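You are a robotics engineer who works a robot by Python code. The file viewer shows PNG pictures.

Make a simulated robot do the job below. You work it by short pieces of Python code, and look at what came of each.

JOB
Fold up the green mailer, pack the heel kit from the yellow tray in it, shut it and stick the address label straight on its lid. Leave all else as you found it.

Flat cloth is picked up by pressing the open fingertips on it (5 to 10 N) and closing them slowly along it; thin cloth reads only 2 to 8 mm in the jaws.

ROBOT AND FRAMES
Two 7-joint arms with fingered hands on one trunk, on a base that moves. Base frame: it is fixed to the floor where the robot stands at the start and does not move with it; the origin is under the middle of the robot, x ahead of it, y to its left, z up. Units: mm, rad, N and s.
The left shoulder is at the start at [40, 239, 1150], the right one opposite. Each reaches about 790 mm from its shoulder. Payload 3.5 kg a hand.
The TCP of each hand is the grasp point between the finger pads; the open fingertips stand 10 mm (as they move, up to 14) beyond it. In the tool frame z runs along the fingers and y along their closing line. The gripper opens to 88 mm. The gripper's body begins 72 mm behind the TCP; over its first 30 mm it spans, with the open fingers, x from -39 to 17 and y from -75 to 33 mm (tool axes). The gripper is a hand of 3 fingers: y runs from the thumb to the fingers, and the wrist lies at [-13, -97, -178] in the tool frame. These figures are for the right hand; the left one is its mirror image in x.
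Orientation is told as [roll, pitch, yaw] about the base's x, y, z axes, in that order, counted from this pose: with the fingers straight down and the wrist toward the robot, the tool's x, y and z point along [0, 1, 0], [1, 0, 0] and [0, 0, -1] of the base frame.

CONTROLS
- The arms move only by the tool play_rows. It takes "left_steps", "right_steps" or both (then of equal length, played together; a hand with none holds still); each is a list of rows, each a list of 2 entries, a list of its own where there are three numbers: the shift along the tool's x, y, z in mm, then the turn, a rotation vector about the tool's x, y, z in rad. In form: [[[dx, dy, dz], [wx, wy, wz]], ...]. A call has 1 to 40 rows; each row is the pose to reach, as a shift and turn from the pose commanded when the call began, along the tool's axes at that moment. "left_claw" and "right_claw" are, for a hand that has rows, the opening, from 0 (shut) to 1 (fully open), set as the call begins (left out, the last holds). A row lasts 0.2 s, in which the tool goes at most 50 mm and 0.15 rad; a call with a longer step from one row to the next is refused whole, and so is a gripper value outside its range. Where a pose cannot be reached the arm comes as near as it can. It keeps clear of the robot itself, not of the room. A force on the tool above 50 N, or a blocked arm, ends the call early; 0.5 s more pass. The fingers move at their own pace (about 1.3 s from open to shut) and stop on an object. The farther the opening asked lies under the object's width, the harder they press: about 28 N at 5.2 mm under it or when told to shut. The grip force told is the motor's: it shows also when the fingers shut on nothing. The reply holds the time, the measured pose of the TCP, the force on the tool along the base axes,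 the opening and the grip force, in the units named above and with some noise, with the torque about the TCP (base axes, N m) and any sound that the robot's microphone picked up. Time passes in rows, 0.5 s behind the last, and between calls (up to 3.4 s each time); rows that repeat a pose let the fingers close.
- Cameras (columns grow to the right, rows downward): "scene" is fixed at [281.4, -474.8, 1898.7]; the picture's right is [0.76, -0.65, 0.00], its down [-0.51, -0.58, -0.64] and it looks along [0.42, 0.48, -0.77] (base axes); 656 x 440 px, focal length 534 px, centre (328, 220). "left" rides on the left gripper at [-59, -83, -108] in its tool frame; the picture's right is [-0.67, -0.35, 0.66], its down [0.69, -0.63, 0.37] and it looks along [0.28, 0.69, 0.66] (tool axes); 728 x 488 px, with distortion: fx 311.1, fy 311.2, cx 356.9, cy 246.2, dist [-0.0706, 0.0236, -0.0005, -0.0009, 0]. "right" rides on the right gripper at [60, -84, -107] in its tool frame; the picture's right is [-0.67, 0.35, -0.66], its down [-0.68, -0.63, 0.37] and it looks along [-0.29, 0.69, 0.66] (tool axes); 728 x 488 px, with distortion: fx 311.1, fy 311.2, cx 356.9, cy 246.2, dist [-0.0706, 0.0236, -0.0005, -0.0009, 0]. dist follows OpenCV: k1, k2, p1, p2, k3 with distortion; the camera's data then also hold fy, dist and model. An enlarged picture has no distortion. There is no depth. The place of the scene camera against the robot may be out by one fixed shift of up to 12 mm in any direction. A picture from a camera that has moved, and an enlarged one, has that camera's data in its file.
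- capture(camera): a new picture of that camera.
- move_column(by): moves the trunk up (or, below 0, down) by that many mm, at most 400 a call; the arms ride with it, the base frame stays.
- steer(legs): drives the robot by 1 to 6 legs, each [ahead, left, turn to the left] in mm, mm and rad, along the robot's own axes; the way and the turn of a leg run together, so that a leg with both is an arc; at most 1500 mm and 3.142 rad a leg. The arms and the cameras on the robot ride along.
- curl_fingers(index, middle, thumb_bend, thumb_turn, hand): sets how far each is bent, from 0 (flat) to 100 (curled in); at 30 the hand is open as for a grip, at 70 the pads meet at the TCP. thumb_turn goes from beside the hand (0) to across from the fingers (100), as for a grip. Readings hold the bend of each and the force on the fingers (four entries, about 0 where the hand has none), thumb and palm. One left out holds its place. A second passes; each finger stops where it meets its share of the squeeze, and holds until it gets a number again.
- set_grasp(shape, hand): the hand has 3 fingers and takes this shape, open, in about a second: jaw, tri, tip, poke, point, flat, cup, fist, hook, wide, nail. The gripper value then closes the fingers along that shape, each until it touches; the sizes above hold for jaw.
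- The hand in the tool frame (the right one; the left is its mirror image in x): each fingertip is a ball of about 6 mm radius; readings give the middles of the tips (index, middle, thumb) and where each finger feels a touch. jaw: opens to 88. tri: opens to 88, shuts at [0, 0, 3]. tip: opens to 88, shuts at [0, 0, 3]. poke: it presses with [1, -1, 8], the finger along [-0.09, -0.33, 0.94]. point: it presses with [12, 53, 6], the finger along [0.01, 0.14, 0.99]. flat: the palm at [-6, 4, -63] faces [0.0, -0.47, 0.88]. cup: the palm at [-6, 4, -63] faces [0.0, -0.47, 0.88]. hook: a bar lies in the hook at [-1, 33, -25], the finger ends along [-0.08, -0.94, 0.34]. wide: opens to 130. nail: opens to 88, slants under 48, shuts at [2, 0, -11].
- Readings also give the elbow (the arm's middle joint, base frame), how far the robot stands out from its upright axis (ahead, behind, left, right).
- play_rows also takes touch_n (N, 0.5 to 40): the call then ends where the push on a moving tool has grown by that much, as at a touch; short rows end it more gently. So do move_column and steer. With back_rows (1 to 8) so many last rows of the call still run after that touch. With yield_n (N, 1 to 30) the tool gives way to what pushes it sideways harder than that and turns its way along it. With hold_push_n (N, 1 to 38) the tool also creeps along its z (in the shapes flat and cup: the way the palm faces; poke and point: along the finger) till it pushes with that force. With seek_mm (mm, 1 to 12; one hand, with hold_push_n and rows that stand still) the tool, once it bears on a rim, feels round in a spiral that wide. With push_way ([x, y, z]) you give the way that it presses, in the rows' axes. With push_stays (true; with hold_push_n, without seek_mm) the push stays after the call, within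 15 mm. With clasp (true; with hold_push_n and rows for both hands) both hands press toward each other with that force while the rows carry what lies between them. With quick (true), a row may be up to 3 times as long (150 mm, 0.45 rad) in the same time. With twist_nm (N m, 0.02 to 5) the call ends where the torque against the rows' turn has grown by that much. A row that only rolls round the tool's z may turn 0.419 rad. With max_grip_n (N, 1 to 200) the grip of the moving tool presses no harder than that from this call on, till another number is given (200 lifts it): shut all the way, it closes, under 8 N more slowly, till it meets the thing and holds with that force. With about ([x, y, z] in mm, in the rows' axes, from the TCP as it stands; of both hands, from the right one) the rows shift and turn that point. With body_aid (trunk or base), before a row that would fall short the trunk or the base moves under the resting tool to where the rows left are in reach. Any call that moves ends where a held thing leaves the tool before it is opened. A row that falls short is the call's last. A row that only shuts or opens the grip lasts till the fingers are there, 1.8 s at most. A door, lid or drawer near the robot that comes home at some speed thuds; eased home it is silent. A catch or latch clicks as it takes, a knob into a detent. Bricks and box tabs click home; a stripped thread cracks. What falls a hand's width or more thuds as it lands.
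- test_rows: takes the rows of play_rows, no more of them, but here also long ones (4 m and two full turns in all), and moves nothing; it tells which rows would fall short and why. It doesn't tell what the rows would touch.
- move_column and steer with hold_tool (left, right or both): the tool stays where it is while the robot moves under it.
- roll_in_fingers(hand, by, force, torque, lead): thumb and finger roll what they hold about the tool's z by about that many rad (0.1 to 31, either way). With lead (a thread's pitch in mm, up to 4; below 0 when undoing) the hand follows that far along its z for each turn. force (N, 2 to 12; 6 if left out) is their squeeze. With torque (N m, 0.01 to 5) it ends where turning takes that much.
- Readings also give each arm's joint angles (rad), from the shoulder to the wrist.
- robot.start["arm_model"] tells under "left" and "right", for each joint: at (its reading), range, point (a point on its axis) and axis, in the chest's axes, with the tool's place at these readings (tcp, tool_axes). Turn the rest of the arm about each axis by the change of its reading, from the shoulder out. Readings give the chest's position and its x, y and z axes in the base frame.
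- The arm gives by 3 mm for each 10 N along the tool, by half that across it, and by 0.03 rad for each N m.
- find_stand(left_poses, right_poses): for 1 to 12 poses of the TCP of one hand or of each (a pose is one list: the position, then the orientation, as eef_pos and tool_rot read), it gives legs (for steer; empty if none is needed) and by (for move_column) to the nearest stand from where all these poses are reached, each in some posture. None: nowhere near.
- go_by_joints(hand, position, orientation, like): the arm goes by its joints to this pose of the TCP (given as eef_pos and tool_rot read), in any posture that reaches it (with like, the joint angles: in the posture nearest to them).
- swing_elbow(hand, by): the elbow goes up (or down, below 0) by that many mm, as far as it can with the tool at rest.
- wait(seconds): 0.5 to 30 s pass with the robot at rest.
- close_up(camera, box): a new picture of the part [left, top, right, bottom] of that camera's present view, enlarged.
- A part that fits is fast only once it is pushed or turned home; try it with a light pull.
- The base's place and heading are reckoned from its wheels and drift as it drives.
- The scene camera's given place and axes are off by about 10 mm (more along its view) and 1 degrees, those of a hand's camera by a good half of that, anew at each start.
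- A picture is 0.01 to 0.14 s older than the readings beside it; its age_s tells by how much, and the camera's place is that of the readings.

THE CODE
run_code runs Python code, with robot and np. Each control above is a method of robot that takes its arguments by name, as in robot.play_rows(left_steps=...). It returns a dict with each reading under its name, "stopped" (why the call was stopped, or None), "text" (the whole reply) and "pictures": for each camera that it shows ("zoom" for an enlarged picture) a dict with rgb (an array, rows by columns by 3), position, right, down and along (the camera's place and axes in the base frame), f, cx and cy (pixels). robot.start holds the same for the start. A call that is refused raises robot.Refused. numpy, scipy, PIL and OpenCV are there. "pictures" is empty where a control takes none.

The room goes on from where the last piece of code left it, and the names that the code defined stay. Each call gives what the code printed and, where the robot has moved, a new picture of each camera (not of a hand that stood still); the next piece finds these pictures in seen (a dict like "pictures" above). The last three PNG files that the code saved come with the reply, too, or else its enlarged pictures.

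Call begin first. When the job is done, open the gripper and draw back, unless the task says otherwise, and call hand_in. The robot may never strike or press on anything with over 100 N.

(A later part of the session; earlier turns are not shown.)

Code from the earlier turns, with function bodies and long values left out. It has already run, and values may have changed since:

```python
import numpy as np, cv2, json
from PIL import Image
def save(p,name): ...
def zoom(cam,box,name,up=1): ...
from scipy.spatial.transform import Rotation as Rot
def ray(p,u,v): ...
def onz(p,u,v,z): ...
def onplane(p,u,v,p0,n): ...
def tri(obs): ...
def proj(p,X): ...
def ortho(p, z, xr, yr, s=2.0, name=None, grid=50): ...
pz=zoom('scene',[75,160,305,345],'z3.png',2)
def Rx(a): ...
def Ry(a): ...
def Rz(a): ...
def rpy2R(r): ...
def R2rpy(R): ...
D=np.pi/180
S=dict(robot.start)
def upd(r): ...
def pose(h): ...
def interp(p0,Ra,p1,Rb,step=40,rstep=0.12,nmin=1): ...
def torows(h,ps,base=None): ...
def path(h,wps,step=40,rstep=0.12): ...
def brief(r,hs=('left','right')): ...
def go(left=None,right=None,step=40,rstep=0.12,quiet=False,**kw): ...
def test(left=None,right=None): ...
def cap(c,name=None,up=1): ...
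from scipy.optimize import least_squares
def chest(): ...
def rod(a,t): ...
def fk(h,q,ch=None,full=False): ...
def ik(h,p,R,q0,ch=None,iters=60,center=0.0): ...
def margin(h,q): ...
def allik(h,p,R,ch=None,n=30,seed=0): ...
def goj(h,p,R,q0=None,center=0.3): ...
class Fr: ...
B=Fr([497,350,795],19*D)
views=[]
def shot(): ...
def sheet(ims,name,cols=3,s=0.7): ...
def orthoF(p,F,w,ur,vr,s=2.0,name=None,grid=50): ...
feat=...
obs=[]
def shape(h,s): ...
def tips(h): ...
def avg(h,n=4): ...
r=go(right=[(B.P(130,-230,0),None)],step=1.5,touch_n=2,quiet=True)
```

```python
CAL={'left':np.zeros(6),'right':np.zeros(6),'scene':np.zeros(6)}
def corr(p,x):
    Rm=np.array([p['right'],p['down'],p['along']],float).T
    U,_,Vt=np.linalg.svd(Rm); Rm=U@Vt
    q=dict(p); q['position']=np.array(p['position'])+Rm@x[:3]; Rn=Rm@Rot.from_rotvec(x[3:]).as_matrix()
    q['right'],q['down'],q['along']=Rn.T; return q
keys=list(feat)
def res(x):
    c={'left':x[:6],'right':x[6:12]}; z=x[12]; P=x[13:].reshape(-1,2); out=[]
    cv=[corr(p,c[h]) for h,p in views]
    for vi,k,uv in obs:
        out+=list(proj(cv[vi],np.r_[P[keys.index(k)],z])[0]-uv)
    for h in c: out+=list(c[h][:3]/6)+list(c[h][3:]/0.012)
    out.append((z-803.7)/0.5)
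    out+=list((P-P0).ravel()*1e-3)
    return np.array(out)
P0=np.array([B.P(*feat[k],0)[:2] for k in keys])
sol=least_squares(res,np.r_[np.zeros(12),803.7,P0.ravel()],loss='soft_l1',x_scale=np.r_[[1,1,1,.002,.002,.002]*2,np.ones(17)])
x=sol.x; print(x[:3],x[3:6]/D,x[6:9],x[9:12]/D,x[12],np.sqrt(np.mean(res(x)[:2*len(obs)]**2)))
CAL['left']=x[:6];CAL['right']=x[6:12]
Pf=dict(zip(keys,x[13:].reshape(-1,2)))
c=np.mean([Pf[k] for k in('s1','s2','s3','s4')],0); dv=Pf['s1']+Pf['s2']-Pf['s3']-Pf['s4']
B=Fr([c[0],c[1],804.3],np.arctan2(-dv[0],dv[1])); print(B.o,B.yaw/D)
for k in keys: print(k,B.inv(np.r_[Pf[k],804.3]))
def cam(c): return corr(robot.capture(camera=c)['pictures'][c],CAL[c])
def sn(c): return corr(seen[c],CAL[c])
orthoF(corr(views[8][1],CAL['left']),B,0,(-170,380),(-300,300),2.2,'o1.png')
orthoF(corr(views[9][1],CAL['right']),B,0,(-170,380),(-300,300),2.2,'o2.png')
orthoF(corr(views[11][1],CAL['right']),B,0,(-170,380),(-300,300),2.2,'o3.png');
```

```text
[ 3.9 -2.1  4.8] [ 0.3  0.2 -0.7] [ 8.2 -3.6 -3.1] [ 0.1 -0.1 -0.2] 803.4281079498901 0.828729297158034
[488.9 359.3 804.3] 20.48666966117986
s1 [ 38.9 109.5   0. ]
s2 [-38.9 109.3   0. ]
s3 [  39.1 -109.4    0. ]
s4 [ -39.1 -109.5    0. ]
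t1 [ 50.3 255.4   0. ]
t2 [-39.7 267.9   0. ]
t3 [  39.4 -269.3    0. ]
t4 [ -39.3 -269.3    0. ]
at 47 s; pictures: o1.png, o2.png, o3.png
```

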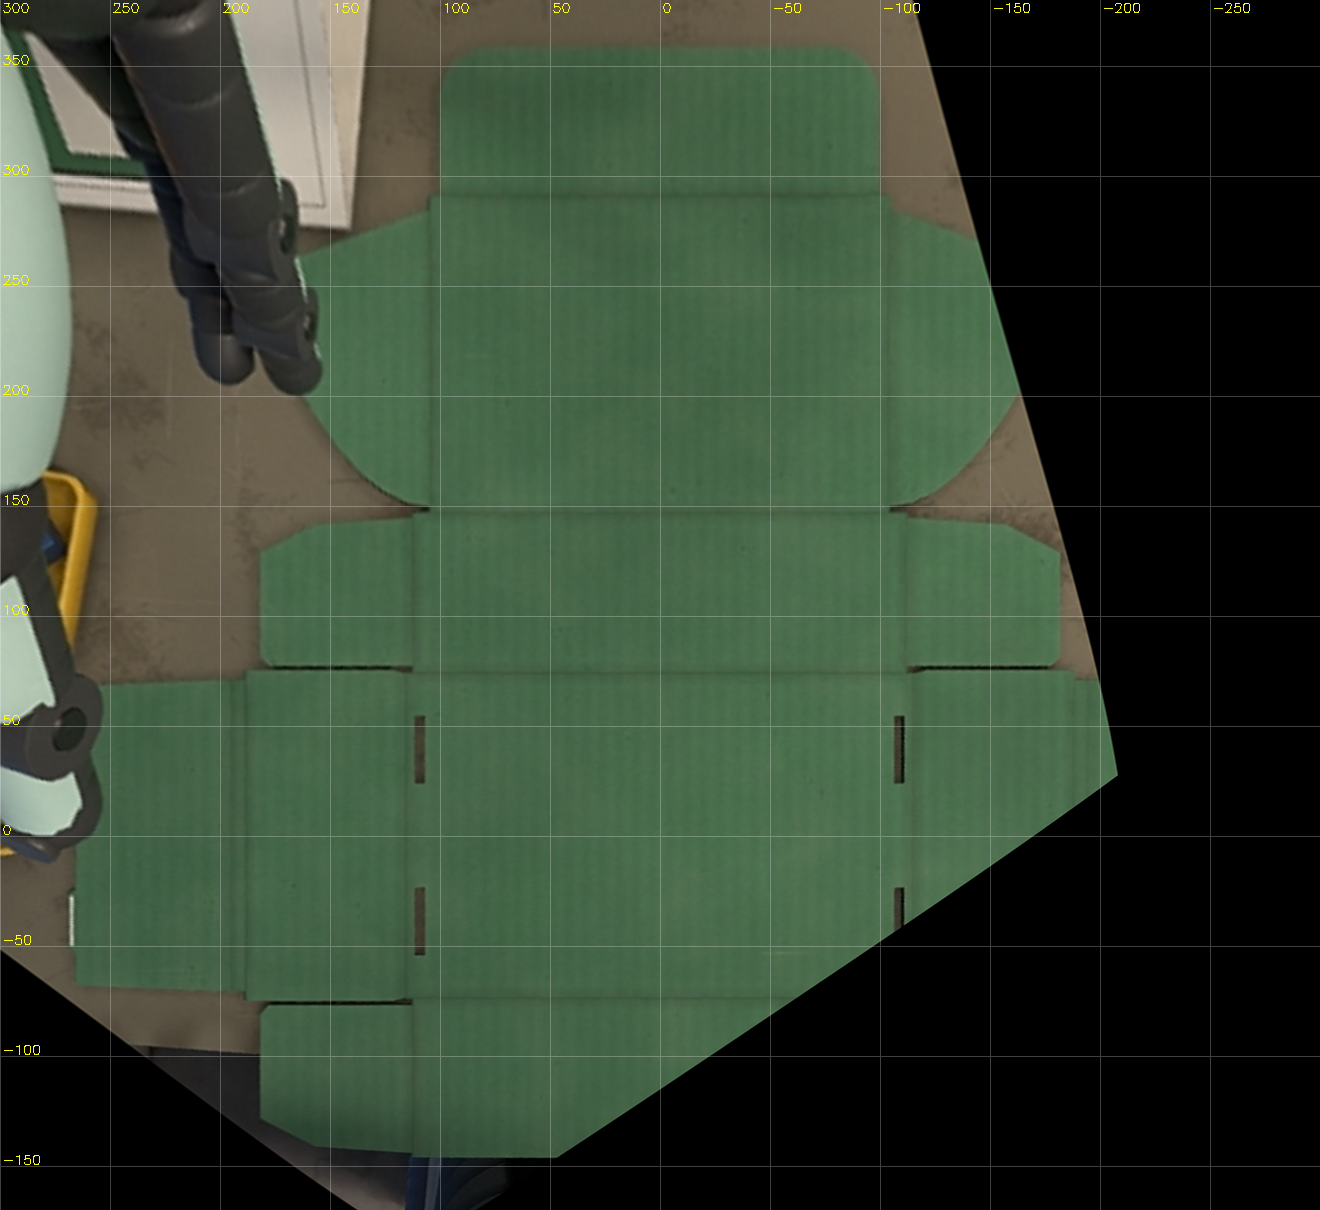

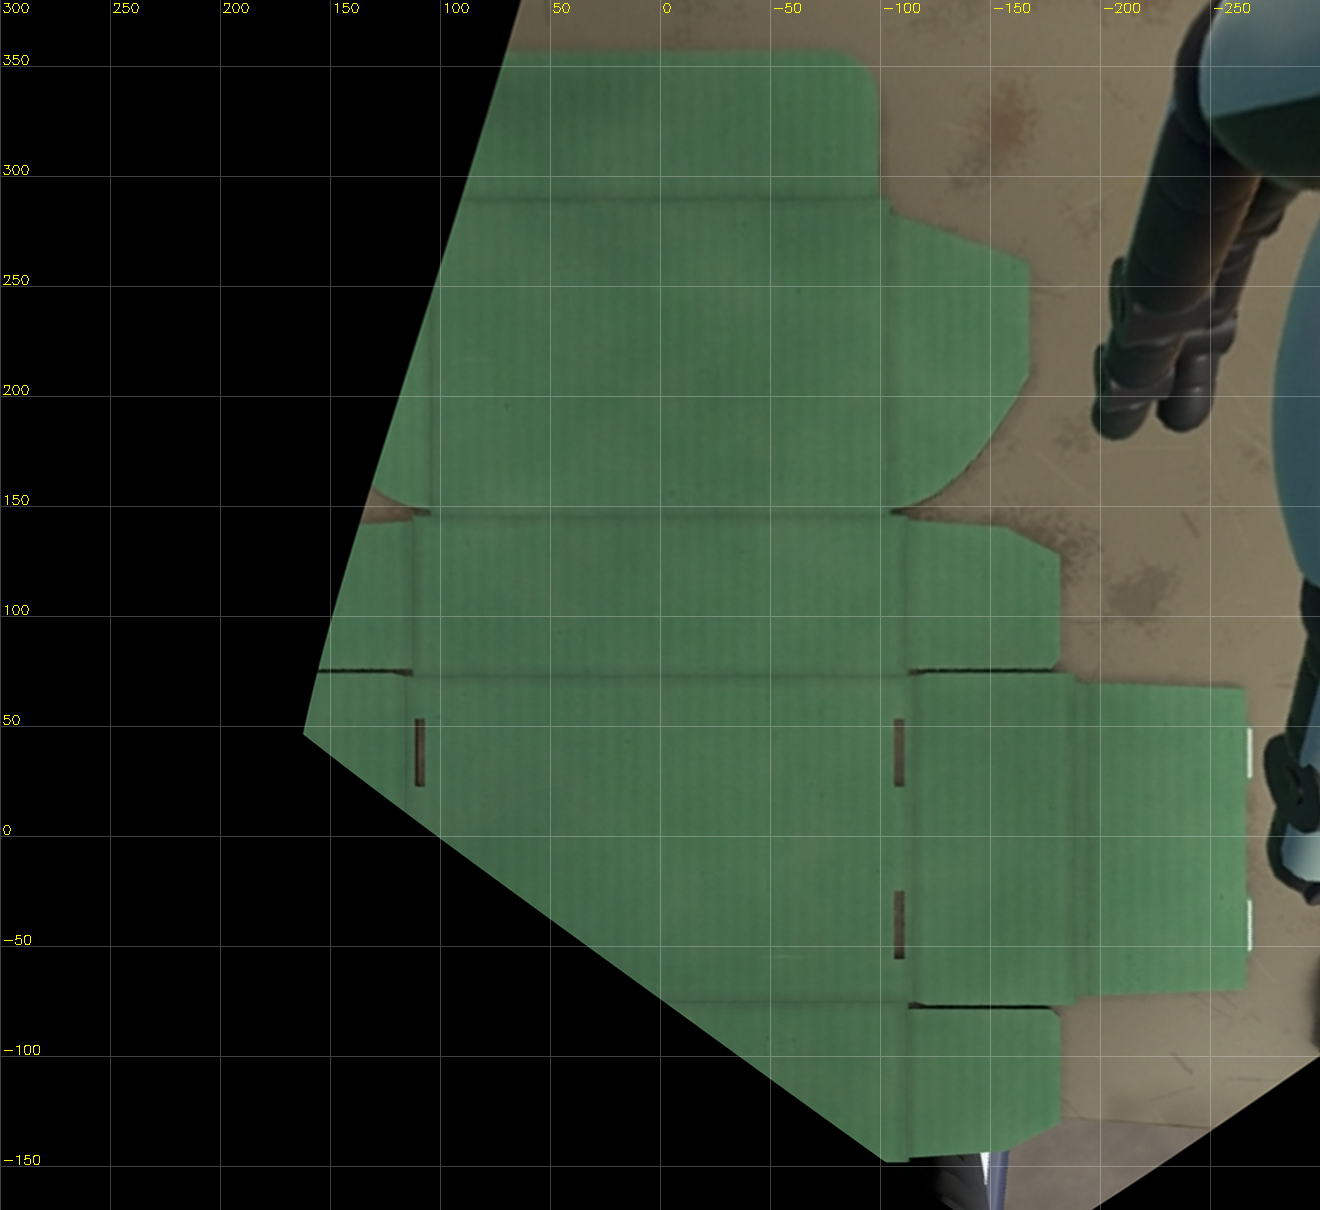

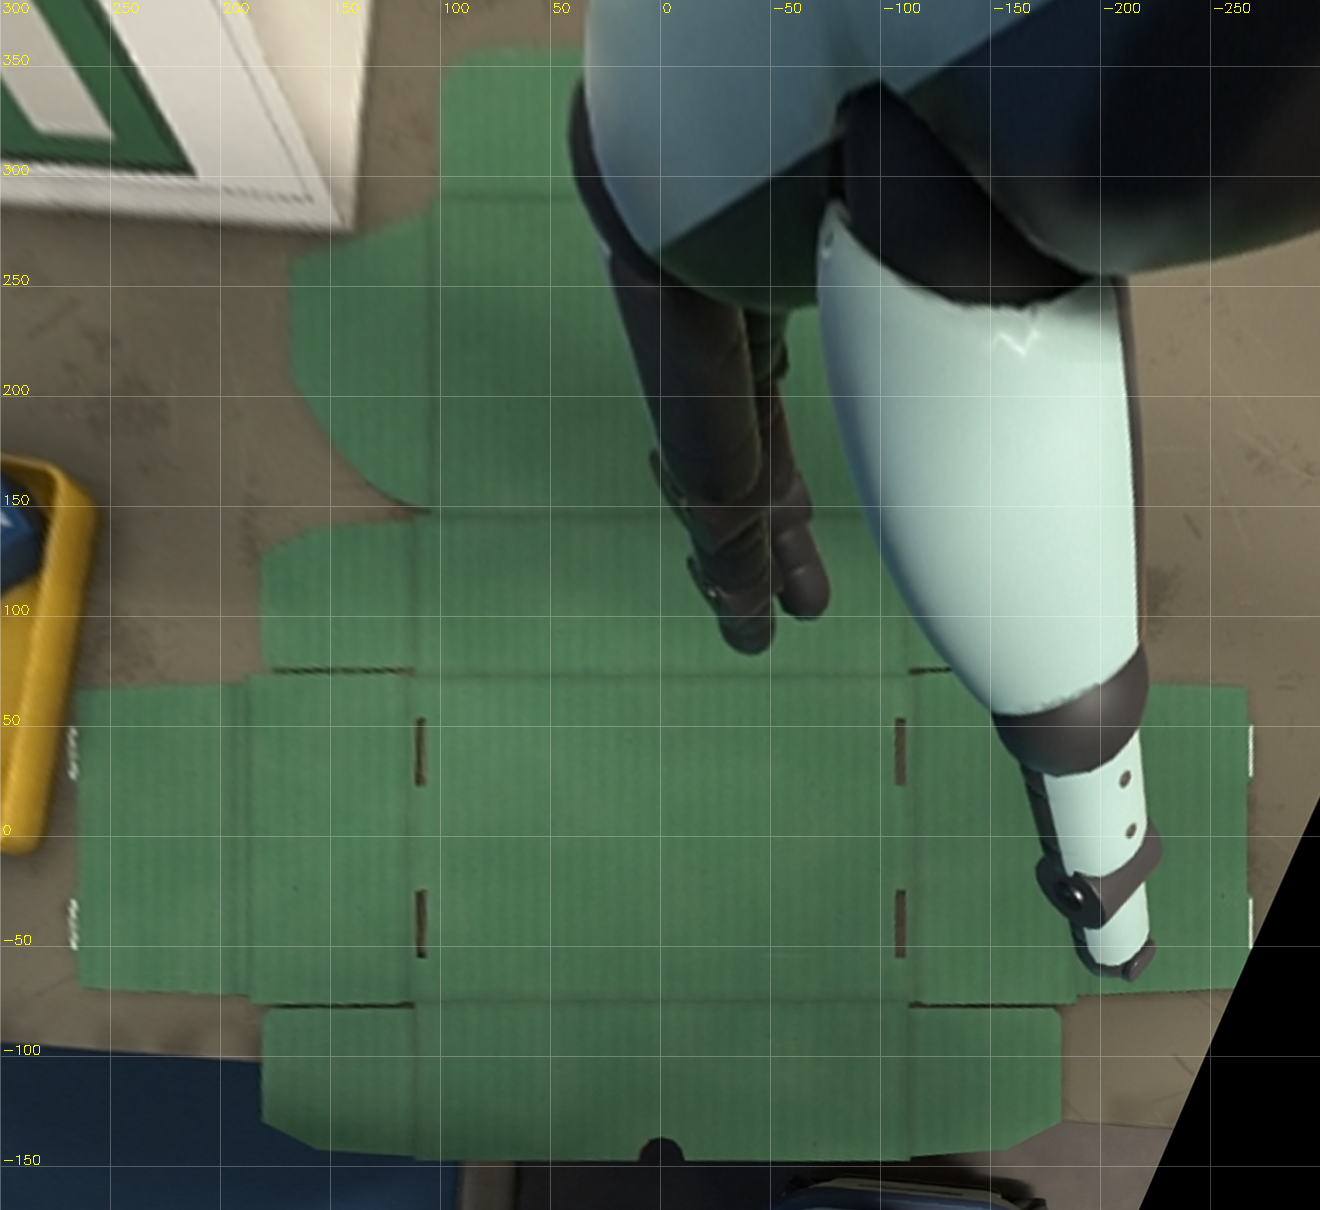

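```python
go(right=[(B.P(40,-90,130),B.R(0,0,0))],left=[(B.P(-30,150,110),B.R(0,-20,-80))])
def zoomat(c,X,half,aspect=None):
    p=corr(robot.capture(camera=c)['pictures'][c],CAL[c]); uv=proj(p,X)[0]; d=np.linalg.norm(np.array(X)-p['position']); hp=half*p['f']/d
    H,W=p['rgb'].shape[:2]; a=W/H
    box=[max(0,uv[0]-hp*a),max(0,uv[1]-hp),min(W,uv[0]+hp*a),min(H,uv[1]+hp)]
    return corr(robot.close_up(camera=c,box=[int(round(b)) for b in box])['pictures']['zoom'],CAL[c])
def toolview(p,h,s=3,xr=0):
    P_,R=pose(h); zz,yy=np.mgrid[-150:30:1/s,-110:110:1/s]
    X=np.stack([np.full(yy.shape,xr),yy,zz],-1).reshape(-1,3)@R.T+P_
    uv=proj(p,X).reshape(*yy.shape,2).astype(np.float32); im=cv2.remap(p['rgb'],uv[...,0],uv[...,1],cv2.INTER_CUBIC).copy(); ov=im.copy()
    for z in range(-140,30,20): cv2.line(ov,(0,(z+150)*s),(im.shape[1],(z+150)*s),(255,255,0) if z==0 else (255,255,255),1); cv2.putText(im,str(z),(0,(z+150)*s),0,0.4,(255,255,0))
    for y in range(-100,110,20): cv2.line(ov,((y+110)*s,0),((y+110)*s,im.shape[0]),(255,255,0) if y==0 else (255,255,255),1); cv2.putText(im,str(y),((y+110)*s,10),0,0.4,(255,255,0))
    return cv2.addWeighted(im,0.75,ov,0.25,0)
def claw(h,c,n=1,**kw):
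    r=upd(robot.play_rows(**{h+'_steps':[[[0,0,0],[0,0,0]]]*n,h+'_claw':c},**kw)); return r
ims=[]
def snap(lbl):
    p,R=pose('right'); z=zoomat('left',p+R@[0,0,-55],120); im=toolview(z,'right'); cv2.putText(im,lbl,(20,40),0,0.8,(255,0,0),2); ims.append(im); print(lbl,S['right_fingertips'],S['right_bend'])
snap('poke')
for s in('jaw','nail'):
    shape('right',s); snap(s)
    if s=='nail': claw('right',0.45); snap(s+' .45')
    claw('right',0.0); snap(s+' shut')
for s in('point','flat','hook'):
    shape('right',s); snap(s)
sheet(ims,'s.png',3,0.8)
```

```text
t=48.8 stopped=None
 left: p=[408.5 489.7 912.7] rpy=[ -0.1 -19.9 -59.2] F=[ 0.9 -0.4 -0.4] open=87.7 grip=0.2 ff=[0.0, 0.0, 0.0, 0.0, 0.0, 0.1]
 right: p=[556.6 289.8 937.3] rpy=[ 0.4  0.4 21. ] F=[0.3 0.8 0.3] open=0.0 grip=0.1 ff=[0.0, 0.0, 0.0, 0.1, 0.0, 0.1]
  >> left joints allow a turn about the tool's z of: [3.84, -0.349] | right joints allow a turn about the tool's z of: [0.873, -2.967]
poke [[2.5, 0.5, 1.9], [-8.5, -4.0, -39.6], [4.4, -3.0, -33.7]] [71.0, 93.0, 100.0, 100.0]
right jaw [[5.4, 46.7, 2.6], [-9.1, 43.1, 4.2], [-0.4, -45.9, 2.2]] [32.0, 36.0, 36.0, 98.0]
jaw [[5.4, 46.7, 2.6], [-9.1, 43.1, 4.2], [-0.4, -45.9, 2.2]] [32.0, 36.0, 36.0, 98.0]
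jaw shut [[5.0, 1.4, 2.7], [-9.1, 2.0, 2.9], [0.1, -6.0, 3.2]] [70.0, 71.0, 70.0, 100.0]
right nail [[0.1, 44.2, 3.5], [-6.4, -5.5, -36.8], [-1.2, -44.3, 2.9]] [34.0, 91.0, 36.0, 99.0]
nail [[0.1, 44.2, 3.5], [-6.4, -5.5, -36.8], [-1.2, -44.3, 2.9]] [34.0, 91.0, 36.0, 99.0]
nail .45 [[0.4, 26.8, -11.4], [-7.1, -2.9, -39.1], [1.1, -26.9, -11.2]] [58.0, 93.0, 38.0, 100.0]
nail shut [[4.2, 3.6, -10.3], [-7.1, -2.9, -39.1], [2.1, -6.9, -10.5]] [76.0, 93.0, 54.0, 100.0]
right point [[10.9, 54.4, -1.6], [-7.6, -6.3, -42.7], [16.2, 27.5, -22.7]] [28.0, 96.0, 97.0, 61.0]
point [[10.9, 54.4, -1.6], [-7.6, -6.3, -42.7], [16.2, 27.5, -22.7]] [28.0, 96.0, 97.0, 61.0]
right flat [[9.9, 79.6, -18.7], [-8.8, 86.4, -13.5], [35.8, 47.1, -39.3]] [0.0, 3.0, 34.0, 16.0]
flat [[9.9, 79.6, -18.7], [-8.8, 86.4, -13.5], [35.8, 47.1, -39.3]] [0.0, 3.0, 34.0, 16.0]
right hook [[7.0, 30.1, -12.0], [-8.7, 33.3, -7.3], [41.6, 40.1, -34.5]] [55.0, 50.0, 33.0, 10.0]
hook [[7.0, 30.1, -12.0], [-8.7, 33.3, -7.3], [41.6, 40.1, -34.5]] [55.0, 50.0, 33.0, 10.0]
at 63 s; pictures: scene, right, left, s.png
```

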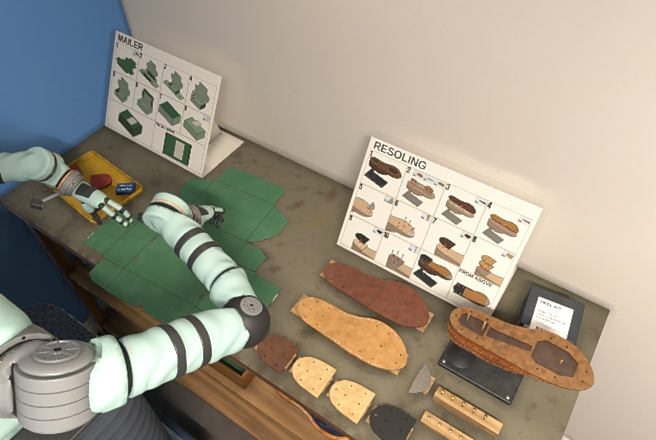

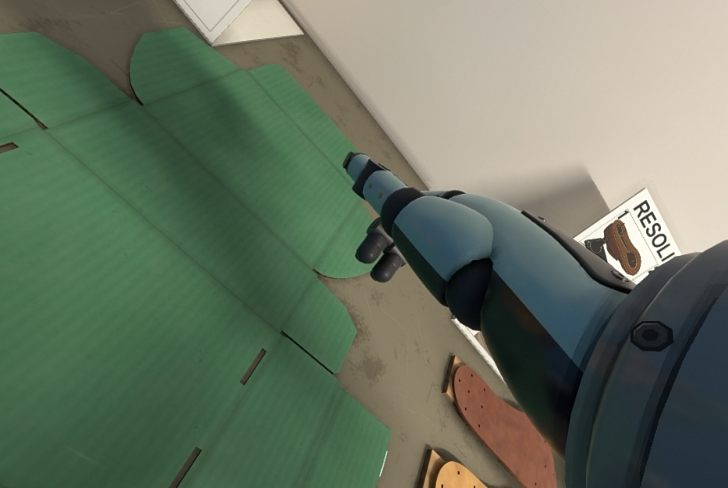

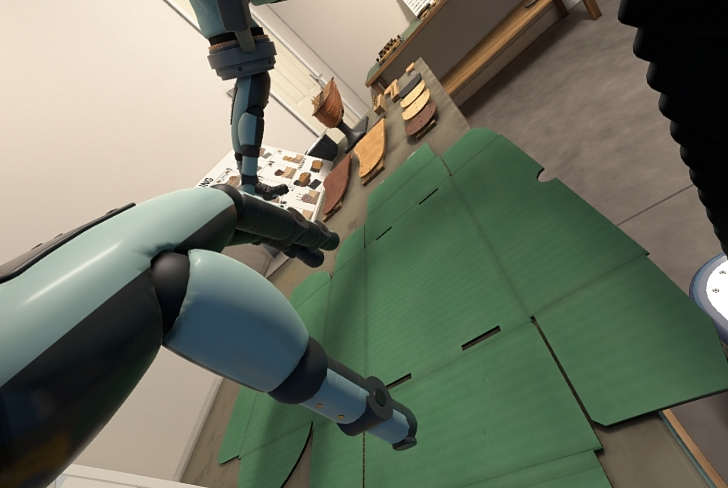

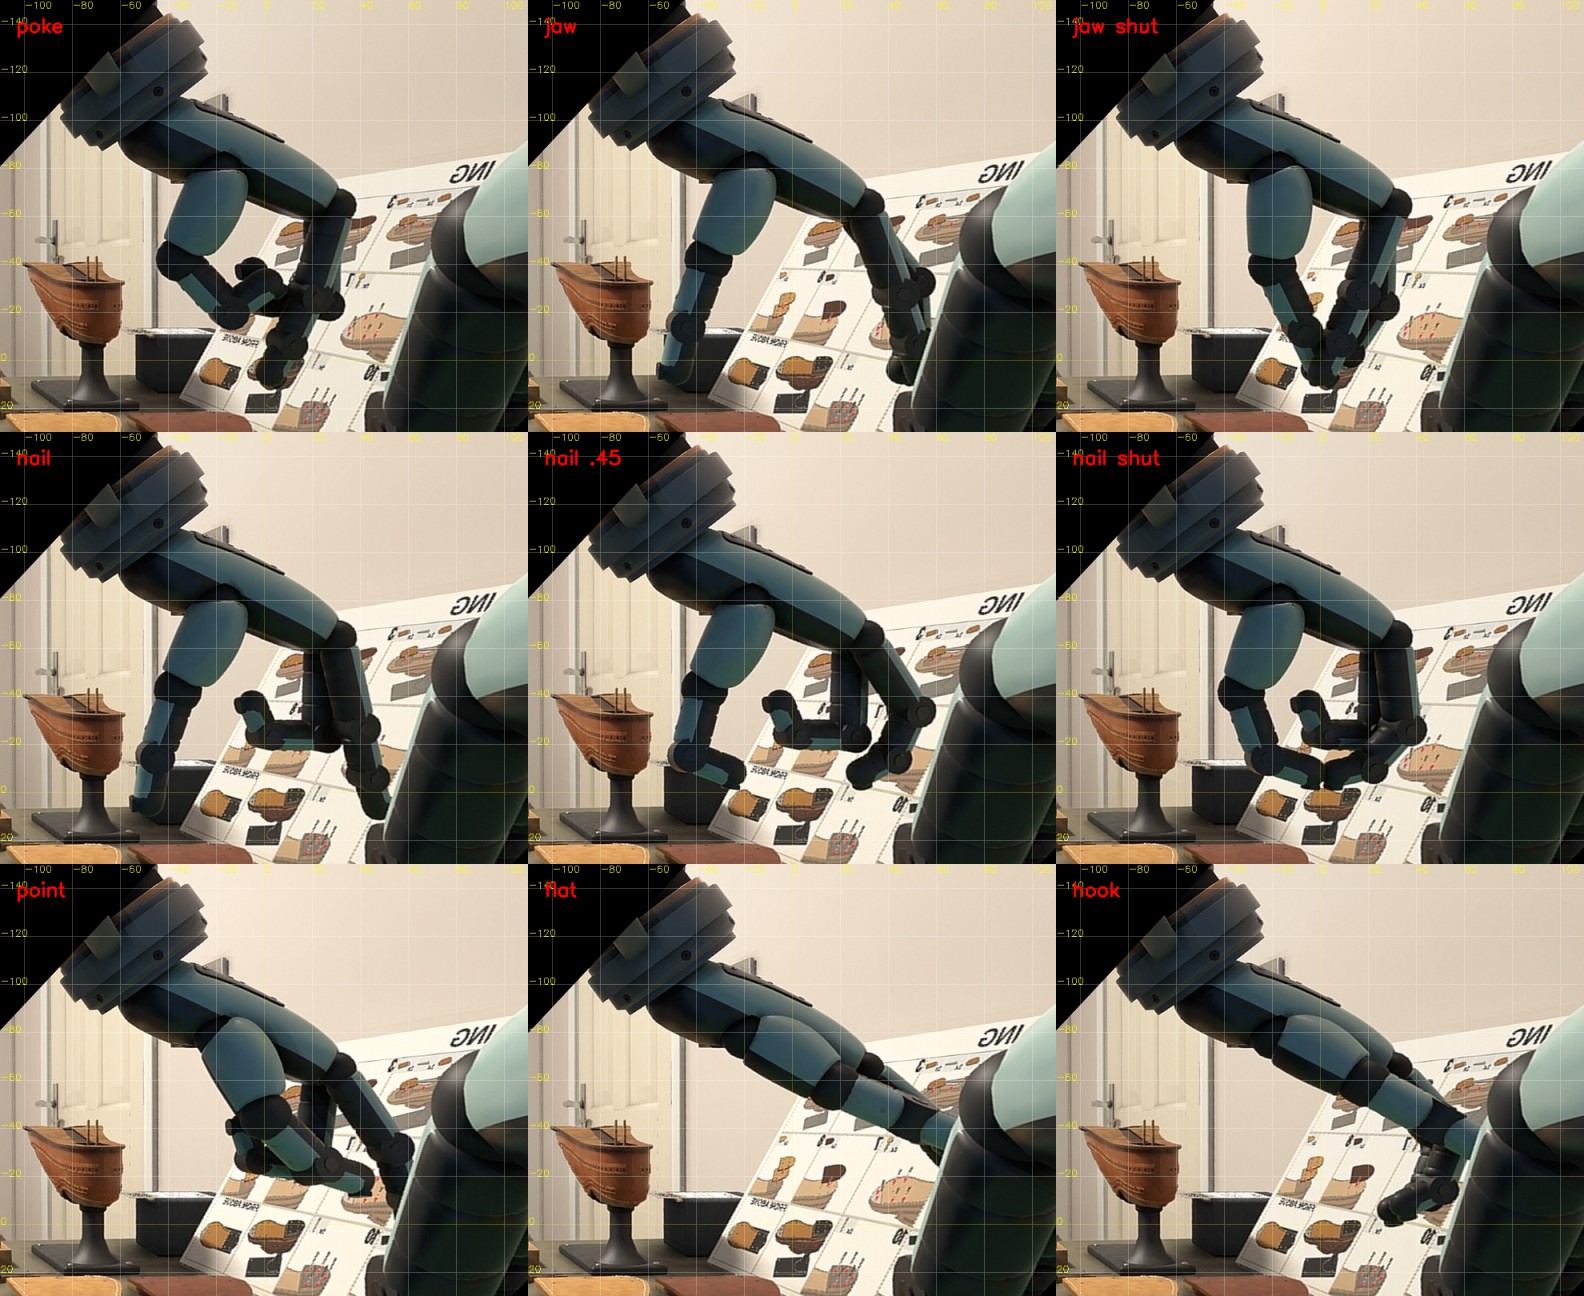

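```python
def mir(P): return [(u,-v) for u,v in P]
PAN={}
def addp(n,par,pt,out,poly): PAN[n]=dict(par=par,pt=np.array([*pt,0.]),ax=np.cross([*out,0.],[0,0,1.]),poly=np.array([[u,v,0.] for u,v in poly]))
addp('base',None,(0,0),(1,0),[(-74,-115.5),(74,-115.5),(74,115.5),(-74,115.5)])
addp('F','base',(-74,0),(-1,0),[(-74,-112.5),(-147,-112.5),(-147,-10),(-137,0),(-147,10),(-147,112.5),(-74,112.5)])
addp('K','base',(74,0),(1,0),[(74,-112.5),(146.5,-112.5),(146.5,112.5),(74,112.5)])
addp('lid','K',(146.5,0),(1,0),[(146.5,-104.5),(290.5,-104.5),(290.5,104.5),(146.5,104.5)])
addp('tuck','lid',(290.5,0),(1,0),[(290.5,-100),(338,-100),(352,-94),(358.5,-80),(358.5,80),(352,94),(338,100),(290.5,100)])
for sd,sg in(('L',1),('R',-1)):
    m=(lambda P:P) if sg>0 else mir
    addp('eF'+sd,'F',(0,112.5*sg),(0,sg),m([(-77.5,112.5),(-77.5,178),(-81,182),(-129,182),(-141.5,157),(-145,112.5)]))
    addp('eK'+sd,'K',(0,112.5*sg),(0,sg),m([(77.5,112.5),(77.5,178),(81,182),(129,182),(141.5,157),(144.5,112.5)]))
    addp('S'+sd,'base',(0,115.5*sg),(0,sg),m([(-75.5,115.5),(-75.5,188.5),(75.5,188.5),(75.5,115.5)]))
    addp('T'+sd,'S'+sd,(0,188.5*sg),(0,sg),m([(-71.5,188.5),(-71.5,195),(71.5,195),(71.5,188.5)]))
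    addp('I'+sd,'T'+sd,(0,195*sg),(0,sg),m([(-71,195),(-68.5,266.5),(-50,266.5),(-50,269.5),(-28,269.5),(-28,266.5),(28,266.5),(28,269.5),(50,269.5),(50,266.5),(68.5,266.5),(71,195)]))
    addp('d'+sd,'lid',(0,104.5*sg),(0,sg),m([(149,104.5),(152,120),(165,137),(185,153),(210,168),(262,168),(284,104.5)]))
ANG={k:0. for k in PAN}
def ptf(n,A=None):
    A=ANG if A is None else A; p=PAN[n]
    if p['par'] is None: return np.eye(3),np.zeros(3)
    R,t=ptf(p['par'],A); Q=rod(p['ax'],A[n]*D); return R@Q, t+R@(p['pt']-Q@p['pt'])
def pp(n,u,v,w=0,A=None):
    R,t=ptf(n,A); return R@np.array([u,v,w],float)+t
def overlay(p,A=None,F=None,up=2,name=None,only=None):
    F=F or B; im=cv2.resize(p['rgb'],None,fx=up,fy=up,interpolation=cv2.INTER_CUBIC); ov=im.copy()
    for n,q in PAN.items():
        if only and n not in only: continue
        R,t=ptf(n,A); P=q['poly']@R.T+t; P=np.vstack([P,P[:1]]); P=np.vstack([np.linspace(P[i],P[i+1],6) for i in range(len(P)-1)])
        X=P@F.Q.T+F.o; uv=proj(p,X); d=X-p['position']; ok=(d@p['along'])/np.linalg.norm(d,axis=1)>0.5
        uv=((uv+.5)*up-.5)
        for i in range(len(uv)-1):
            if ok[i] and ok[i+1]: cv2.line(ov,tuple((uv[i]*16).astype(int)),tuple((uv[i+1]*16).astype(int)),(255,0,255),1,cv2.LINE_AA,4)
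    im=cv2.addWeighted(im,0.35,ov,0.65,0)
    if name: Image.fromarray(im).save(name)
    return im
sc=[((492,371),(39,109.4)),((396,471),(-39,109.4)),((808,529),(39,-109.4)),((717,639),(-39,-109.4)),((1087,613),(68.5,-266.5)),((937,817),(-68.5,-266.5)),((320,237),(68.5,266.5)),((148,398),(-68.5,266.5)),((1126,290),(262,-168)),((666,86),(262,168)),((177,538),(-129,182)),((1017,463),(129,-182)),((1059,212),(290.5,-104.5))]
def rs(x):
    q=corr(pz,x); return np.r_[np.concatenate([proj(q,B.P(*X,0))[0]-(np.array(uv)/2-.25) for uv,X in sc]),x[:3]/15,x[3:]/0.02]
so=least_squares(rs,np.zeros(6),x_scale=[1,1,1,.001,.001,.001]); CAL['scene']=so.x; print(so.x[:3],so.x[3:]/D,np.abs(rs(so.x)).max())
overlay(corr(pz,so.x),name='o1.png'); overlay(sn('left'),name='o2.png');
```

```text
[ 17.9  -1.2 -24.8] [ 0.5 -1.  -0.2] 1.734672933598162
at 63 s; pictures: o1.png, o2.png
```

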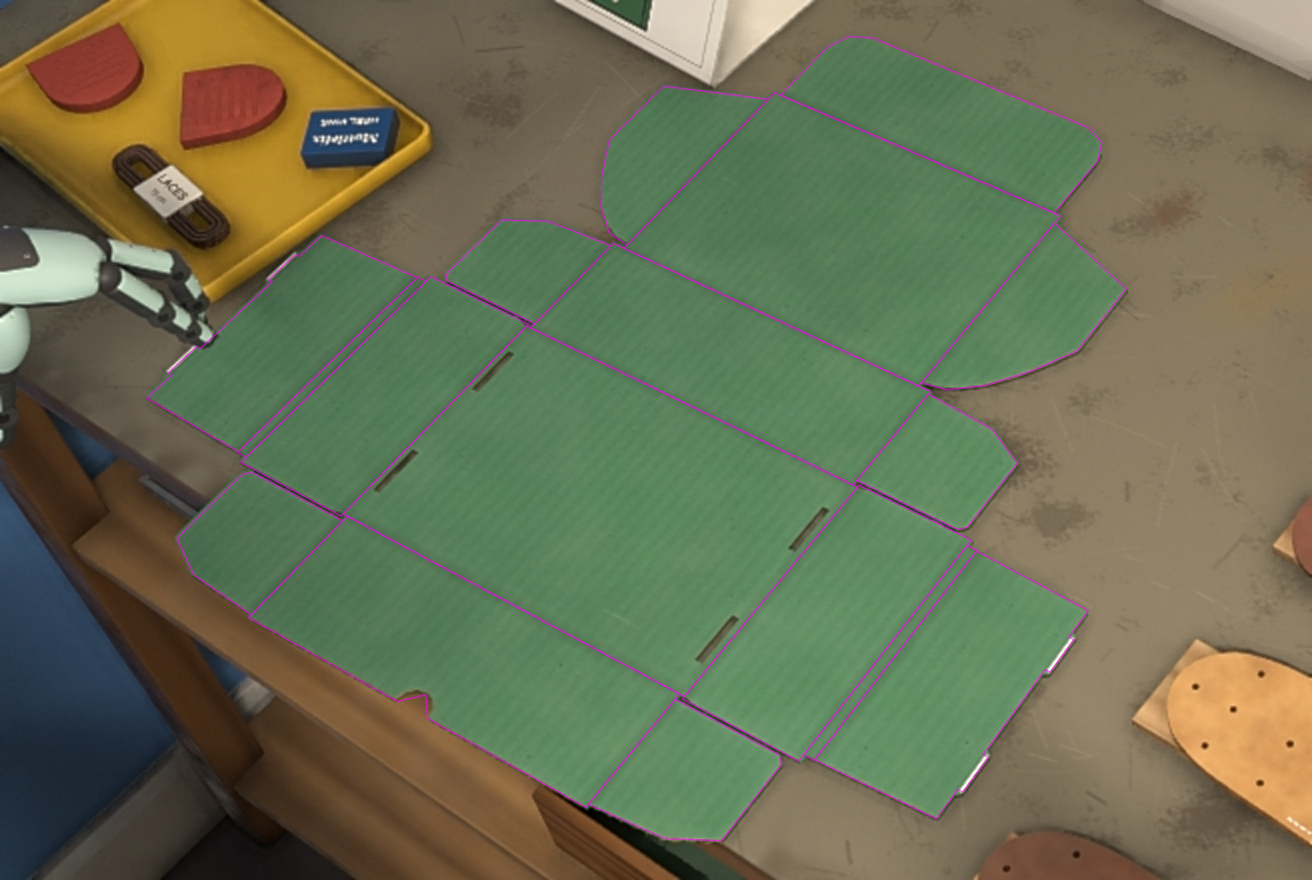

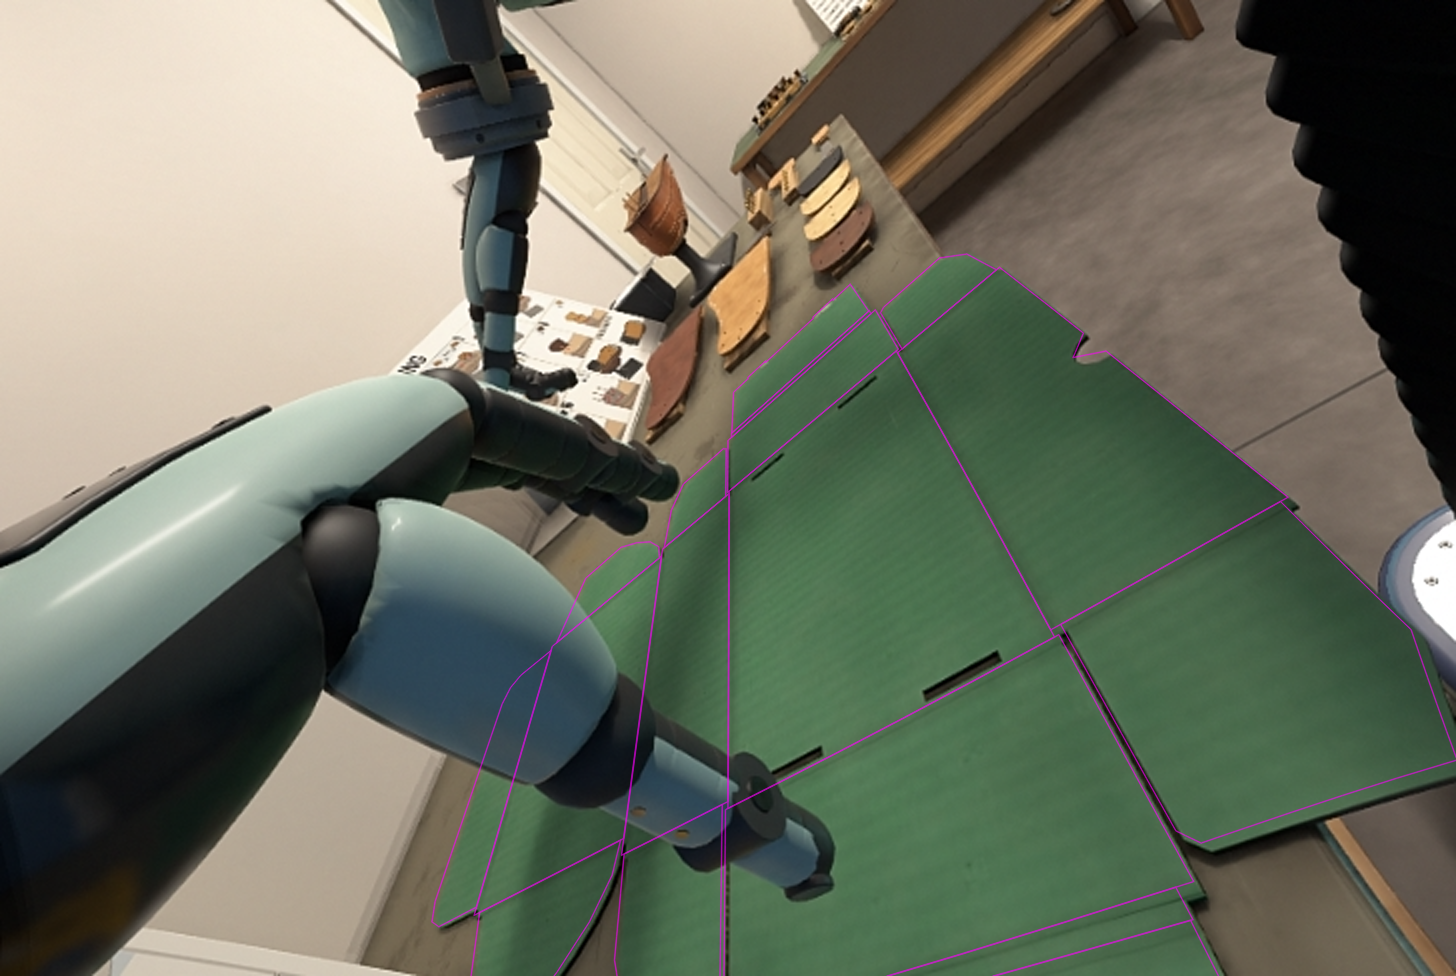

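```python
CH={
'jaw':dict(i=[(5,30,-63),(5,46,-33),(5,50,-10),(5,49,2)],m=[(-9,30,-63),(-9,48,-30),(-9,52,-8),(-9,50,3)],t=[(5,-17,-74),(2,-36,-42),(0,-44,-13),(0,-50,1)]),
'shut':dict(i=[(5,30,-63),(5,21,-27),(5,12,-8),(5,5,3)],m=[(-9,30,-63),(-9,25,-23),(-9,16,-6),(-9,6,3)],t=[(5,-17,-74),(2,-22,-38),(0,-11,-12),(0,-7,3)]),
'poke':dict(i=[(5,30,-63),(4,20,-27),(3,10,-8),(2,2,3)],m=[(-9,30,-63),(-9,26,-23),(-9,2,-23),(-8,-4,-38)],t=[(5,-17,-74),(5,-34,-40),(5,-12,-19),(5,0,-33)]),
'point':dict(i=[(5,30,-63),(8,50,-31),(10,54,-12),(11,54,-1)],m=[(-9,30,-63),(-9,24,-23),(-9,0,-23),(-8,-6,-42)],t=[(5,-12,-74),(18,0,-45),(18,12,-26),(16,27,-22)]),
'flat':dict(i=[(5,30,-63),(8,58,-40),(9,72,-27),(10,82,-18)],m=[(-9,30,-63),(-9,60,-38),(-9,76,-24),(-9,87,-14)],t=[(8,-12,-76),(28,10,-58),(34,32,-46),(36,47,-39)]),
'nail':dict(i=[(5,30,-63),(3,54,-33),(1,40,-16),(0,27,-11)],m=[(-9,30,-63),(-9,26,-23),(-9,2,-23),(-7,-3,-39)],t=[(5,-17,-74),(2,-37,-42),(1,-42,-17),(1,-27,-11)]),
'hook':dict(i=[(5,30,-63),(7,56,-36),(7,46,-16),(7,30,-12)],m=[(-9,30,-63),(-9,58,-34),(-9,49,-12),(-9,33,-7)],t=[(8,-12,-76),(30,8,-57),(38,27,-43),(42,40,-35)]),
}
def hcaps(h,sh,p,R,op=None):
    if isinstance(sh,str):
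        c=CH[sh]
        if sh=='jaw' and op is not None: c={k:np.array(CH['shut'][k])*(1-op)+np.array(CH['jaw'][k])*op for k in 'imt'}
    else: c=sh
    L=[]
    for k in 'imt':
        for j in range(3): L.append((k+str(j),c[k][j],c[k][j+1],(13 if (k=='t' and j==0) else [7.5,7,6][j])))
    L+=[('palm',(5,-45,-100),(5,26,-65),12),('palm',(-11,-45,-100),(-11,26,-65),12),('flange',(-13,-60,-128),(-13,-70,-142),35),('wrist',(-13,-75,-150),(-13,-97,-178),42),('cam',(60,-86,-110),(62,-92,-118),18),('brk',(60,-90,-118),(10,-80,-150),10)]
    sg=np.array([1,1,1.]) if h=='right' else np.array([-1,1,1.])
    return [(n,p+R@(np.array(a)*sg),p+R@(np.array(b)*sg),r) for n,a,b,r in L]
def cpts(caps):
    P=[];r=[];n=[]
    for nm,a,b,rad in caps:
        k=max(2,int(np.linalg.norm(b-a)/5)+1); P+=list(np.linspace(a,b,k)); r+=[rad]*k; n+=[nm]*k
    return np.array(P),np.array(r),n
def polydist(P,poly):
    d=np.full(len(P),1e9); ins=np.zeros(len(P),bool)
    for i in range(len(poly)):
        a,b=poly[i,:2],poly[(i+1)%len(poly),:2]; e=b-a; t=np.clip((P[:,:2]-a)@e/(e@e),0,1); d=np.minimum(d,np.linalg.norm(P[:,:2]-a-t[:,None]*e,axis=1))
        if abs(e[1])>1e-9: ins^=((a[1]>P[:,1])!=(b[1]>P[:,1]))&(P[:,0]<a[0]+(P[:,1]-a[1])*e[0]/e[1])
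    d[ins]=0; return np.hypot(d,P[:,2]+1.25)-1.25
def clr(h,sh,p,R,A=None,op=None,thr=12):
    P,r,n=cpts(hcaps(h,sh,p,R,op)); Q=B.inv(P); out={}
    for k,q in PAN.items():
        Rr,t=ptf(k,A); d=polydist((Q-t)@Rr,q['poly'])-r; i=d.argmin()
        if d[i]<thr: out[k]=(n[i],round(float(d[i]),1))
    return out
def armcaps(h,q):
    _,_,pts,_=fk(h,q,full=True); return [('fore',pts[3],pts[5],48),('upper',pts[1],pts[3],55)]
def hh(l,r):
    P,ra,n=cpts(l); Q,rb,m=cpts(r); d=np.linalg.norm(P[:,None]-Q[None],axis=2)-ra[:,None]-rb[None]; i,j=np.unravel_index(d.argmin(),d.shape); return n[i],m[j],round(float(d[i,j]),1)
def at(X,R,tip): return B.P(X)-R@np.array(tip,float)
def reach(h,ps,q=None):
    q=np.array(S[h+'_joint angles']) if q is None else q; out=[]
    for p,R in ps:
        q,ep,er=ik(h,p,R,q,center=0.1,iters=30); out.append('X' if ep>2 or er>0.02 else round(margin(h,q),2))
    return out,q
def st(h=None):
    for k in ([h] if h else ['left','right']):
        p,R=pose(k); print(k,'B:',B.inv(p),'rpy',B.rpy(R),'tips',B.inv(tips(k)).round(1).tolist(),'F',np.array(S[k+'_force'])@B.Q,'ff',S[k+'_finger forces'])
pR=B.P(15,-50,9); RR=B.R(0,0,80)
def arcF(th,rho=61,v=55,off=8.5): 
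    t=th*D; return np.array([-74-rho*np.cos(t)-off*np.sin(t),v,rho*np.sin(t)-off*np.cos(t)])
tipFl=np.array([0,84,-16.])
for yaw in(0,-20):
  for pit in(-28,-18):
    RL=B.R(0,pit,yaw); ps=[(at(arcF(th),RL,tipFl),RL) for th in(-15,0,30,60,90,120)]
    print(yaw,pit,reach('left',ps)[0],[hh(hcaps('left','flat',*q),hcaps('right','jaw',pR,RR)) for q in ps[-2:]])
RL=B.R(0,-25,-10)
test(left=[(at([-180,55,60],RL,tipFl),RL)]+[(at(arcF(th),RL,tipFl),RL) for th in(-15,0,30,60,90,120)])
print(reach('right',[(pR,RR)]))
```

```text
0 -28 [np.float64(0.03), np.float64(0.04), np.float64(0.03), np.float64(0.42), np.float64(0.39), np.float64(0.43)] [('i2', 'i0', 102.4), ('i2', 'i0', 74.6)]
0 -18 [np.float64(0.17), np.float64(0.39), np.float64(0.36), np.float64(0.28), np.float64(0.27), np.float64(0.32)] [('i2', 'i0', 102.3), ('i2', 'i0', 74.6)]
-20 -28 [np.float64(0.47), np.float64(0.44), np.float64(0.41), np.float64(0.32), np.float64(0.31), np.float64(0.36)] [('m2', 'i0', 103.0), ('i2', 'i0', 78.1)]
-20 -18 [np.float64(0.45), np.float64(0.38), np.float64(0.26), np.float64(0.19), np.float64(0.18), np.float64(0.24)] [('m2', 'i0', 103.0), ('i2', 'i0', 78.0)]
left hand would fall short: row 1, 2, 3 (row 1: the arm would meet the robot's body; short by 25.0 mm and 0.122 rad; another posture of the arm reaches the last pose; with body_aid the robot looks for a place from which the rows are in reach)
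left fingertips at the last pose, as now bent (base frame): [[400.0, 383.0, 831.0], [399.0, 397.0, 831.0], [310.0, 372.0, 790.0]]
([np.float64(0.91)], array([ 1.1,  0.5, -1.3,  1.3,  1.8, -0.8, -0.5]))
at 63 s; pictures: scene
```

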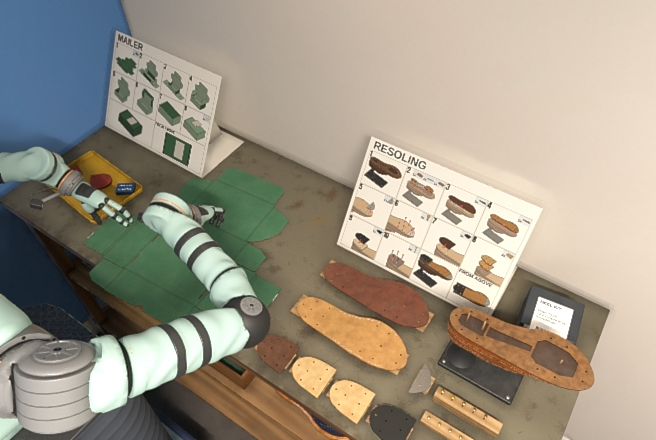

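```python
for yaw in(-45,-60):
    RL=B.R(0,-25,yaw); tipM=np.array([9,86,-13.5])
    ps=[(at([-180,50,60],RL,tipM),RL),(at([-175,50,-20],RL,tipM),RL)]+[(at(arcF(th,v=35),RL,tipM),RL) for th in(-12,0,30,60,90,120)]
    test(left=ps)
    for th,q in zip((0,0,0,0,30,60,90,120),ps): print(th,clr('left','flat',*q,A={**ANG,'F':th}),hh(hcaps('left','flat',*q),hcaps('right','jaw',pR,RR)))
```

```text
every row is in reach
left fingertips at the last pose, as now bent (base frame): [[399.0, 372.0, 832.0], [406.0, 384.0, 832.0], [320.0, 415.0, 791.0]]
0 {} ('m2', 'palm', 189.8)
0 {} ('m2', 'i2', 189.3)
0 {'F': ('m1', 3.1)} ('m2', 'i2', 144.5)
0 {'F': ('m1', -7.0)} ('m2', 'i2', 145.8)
30 {'F': ('m2', -1.0)} ('m2', 'i1', 140.3)
60 {'F': ('m2', -0.9)} ('m2', 'i0', 121.7)
90 {'F': ('m2', -0.5)} ('m2', 'i0', 95.2)
120 {'F': ('m2', 0.0)} ('m2', 'i0', 66.5)
every row is in reach
left fingertips at the last pose, as now bent (base frame): [[400.0, 380.0, 832.0], [410.0, 390.0, 832.0], [334.0, 442.0, 791.0]]
0 {} ('m2', 'palm', 189.9)
0 {} ('m2', 'i2', 189.4)
0 {'F': ('m0', -0.3)} ('m2', 'i2', 144.6)
0 {'F': ('m1', -7.8)} ('m2', 'i2', 145.9)
30 {'F': ('m1', -2.2)} ('m2', 'i1', 140.4)
60 {'F': ('m2', -0.7)} ('m2', 'i0', 121.8)
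90 {'F': ('m2', -0.3)} ('m2', 'i0', 95.3)
120 {'F': ('m2', 0.1)} ('m2', 'i0', 66.6)
at 63 s; pictures: scene
```

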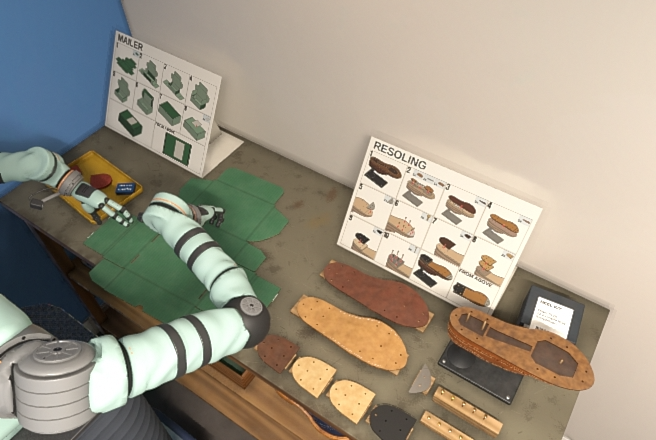

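```python
RL=B.R(0,-36,-45)
shape('right','jaw'); shape('left','flat')
ps=[(at([-185,50,70],RL,tipM),RL),(at([-180,50,-25],RL,tipM),RL),(at(arcF(-14,v=35),RL,tipM),RL)]
test(left=ps)
go(left=ps[:1],right=[(B.P(15,-50,60),RR)])
go(right=[(B.P(15,-50,16),RR)],step=15)
Z=[[0,0,0],[0,0,0]]
def hold(h,n=8,rows=10,**kw):
    r=upd(robot.play_rows(**{h+'_steps':[Z]*rows},hold_push_n=n,push_stays=True,**kw)); brief(r,[h]); return r
hold('right'); st('right')
go(left=ps[1:],step=20); st()
```

```text
right jaw [[4.1, 47.7, 3.3], [-8.9, 48.7, 3.4], [5.7, -44.6, 3.3]] [33.0, 32.0, 33.0, 92.0]
left flat [[-8.4, 77.3, -16.2], [8.8, 85.9, -12.7], [-40.1, 42.8, -36.8]] [3.0, 3.0, 33.0, 15.0]
every row is in reach
left fingertips at the last pose, as now bent (base frame): [[339.0, 333.0, 778.0], [355.0, 346.0, 786.0], [294.0, 327.0, 779.0]]
t=69.3 stopped=None
 left: p=[238.5 359.1 812.8] rpy=[  0.1 -36.1 -24.8] F=[-0.3  0.2 -0.2] open=0.1 grip=0.1 ff=[0.0, 0.1, 0.0, 0.1, 0.1, 0.0]
 right: p=[521.2 318.1 861.9] rpy=[ -0.1   0.1 100.4] F=[ 0.  -0.8  0.5] open=81.5 grip=0.0 ff=[0.0, 0.1, 0.0, 0.0, 0.0, 0.1]
  >> left joints allow a turn about the tool's z of: [2.094, -0.873] | right joints allow a turn about the tool's z of: [2.618, -1.396]
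t=70.8 stopped=None
 right: p=[518.7 316.9 820. ] rpy=[ -0.1   0.  100.3] F=[ 0.1 -0.6  0.5] open=81.5 grip=0.0 ff=[0.0, 0.0, 0.0, 0.0, 0.0, 0.1]
  >> right joints allow a turn about the tool's z of: [2.443, -1.047]
t=73.3 stopped=None
 right: p=[520.  317.4 811.4] rpy=[ -0.3  -0.9 100.2] F=[ 0.3 -2.3  8.2] open=81.9 grip=0.1 ff=[0.0, 9.0, 0.1, 0.1, 0.0, 0.0]
  >> right joints allow a turn about the tool's z of: [2.269, -1.047]
right B: [ 14.5 -50.1   7.1] rpy [-0.3 -0.9 79.7] tips [[18.2, 0.2, 5.7], [32.5, -2.2, 4.8], [5.9, -99.9, 5.5]] F [-0.5 -2.3  8.2] ff [0.0, 9.0, 0.1, 0.1, 0.0, 0.0]
t=75.9 stopped=None
 left: p=[294.4 363.5 722. ] rpy=[  0.  -35.9 -24.4] F=[-0.2  0.3 -0.4] open=0.1 grip=0.0 ff=[0.1, 0.0, 0.0, 0.1, 0.0, 0.1]
  >> left joints allow a turn about the tool's z of: [4.538, -0.175]
left B: [-180.7   72.   -82.3] rpy [  0.  -35.9 -44.9] tips [[-149.5, 27.2, -19.4], [-129.7, 34.1, -17.2], [-193.0, 36.7, -22.2]] F [-0.1  0.4 -0.4] ff [0.1, 0.0, 0.0, 0.1, 0.0, 0.1]
right B: [ 14.6 -50.5   6.9] rpy [-0.2 -0.7 79.7] tips [[18.2, -0.2, 5.4], [32.5, -2.6, 4.5], [6.0, -100.2, 5.4]] F [-0.7 -3.   7.2] ff [0.0, 7.5, 0.0, 0.0, 0.1, 0.0]
at 76 s; pictures: scene, right, left
```

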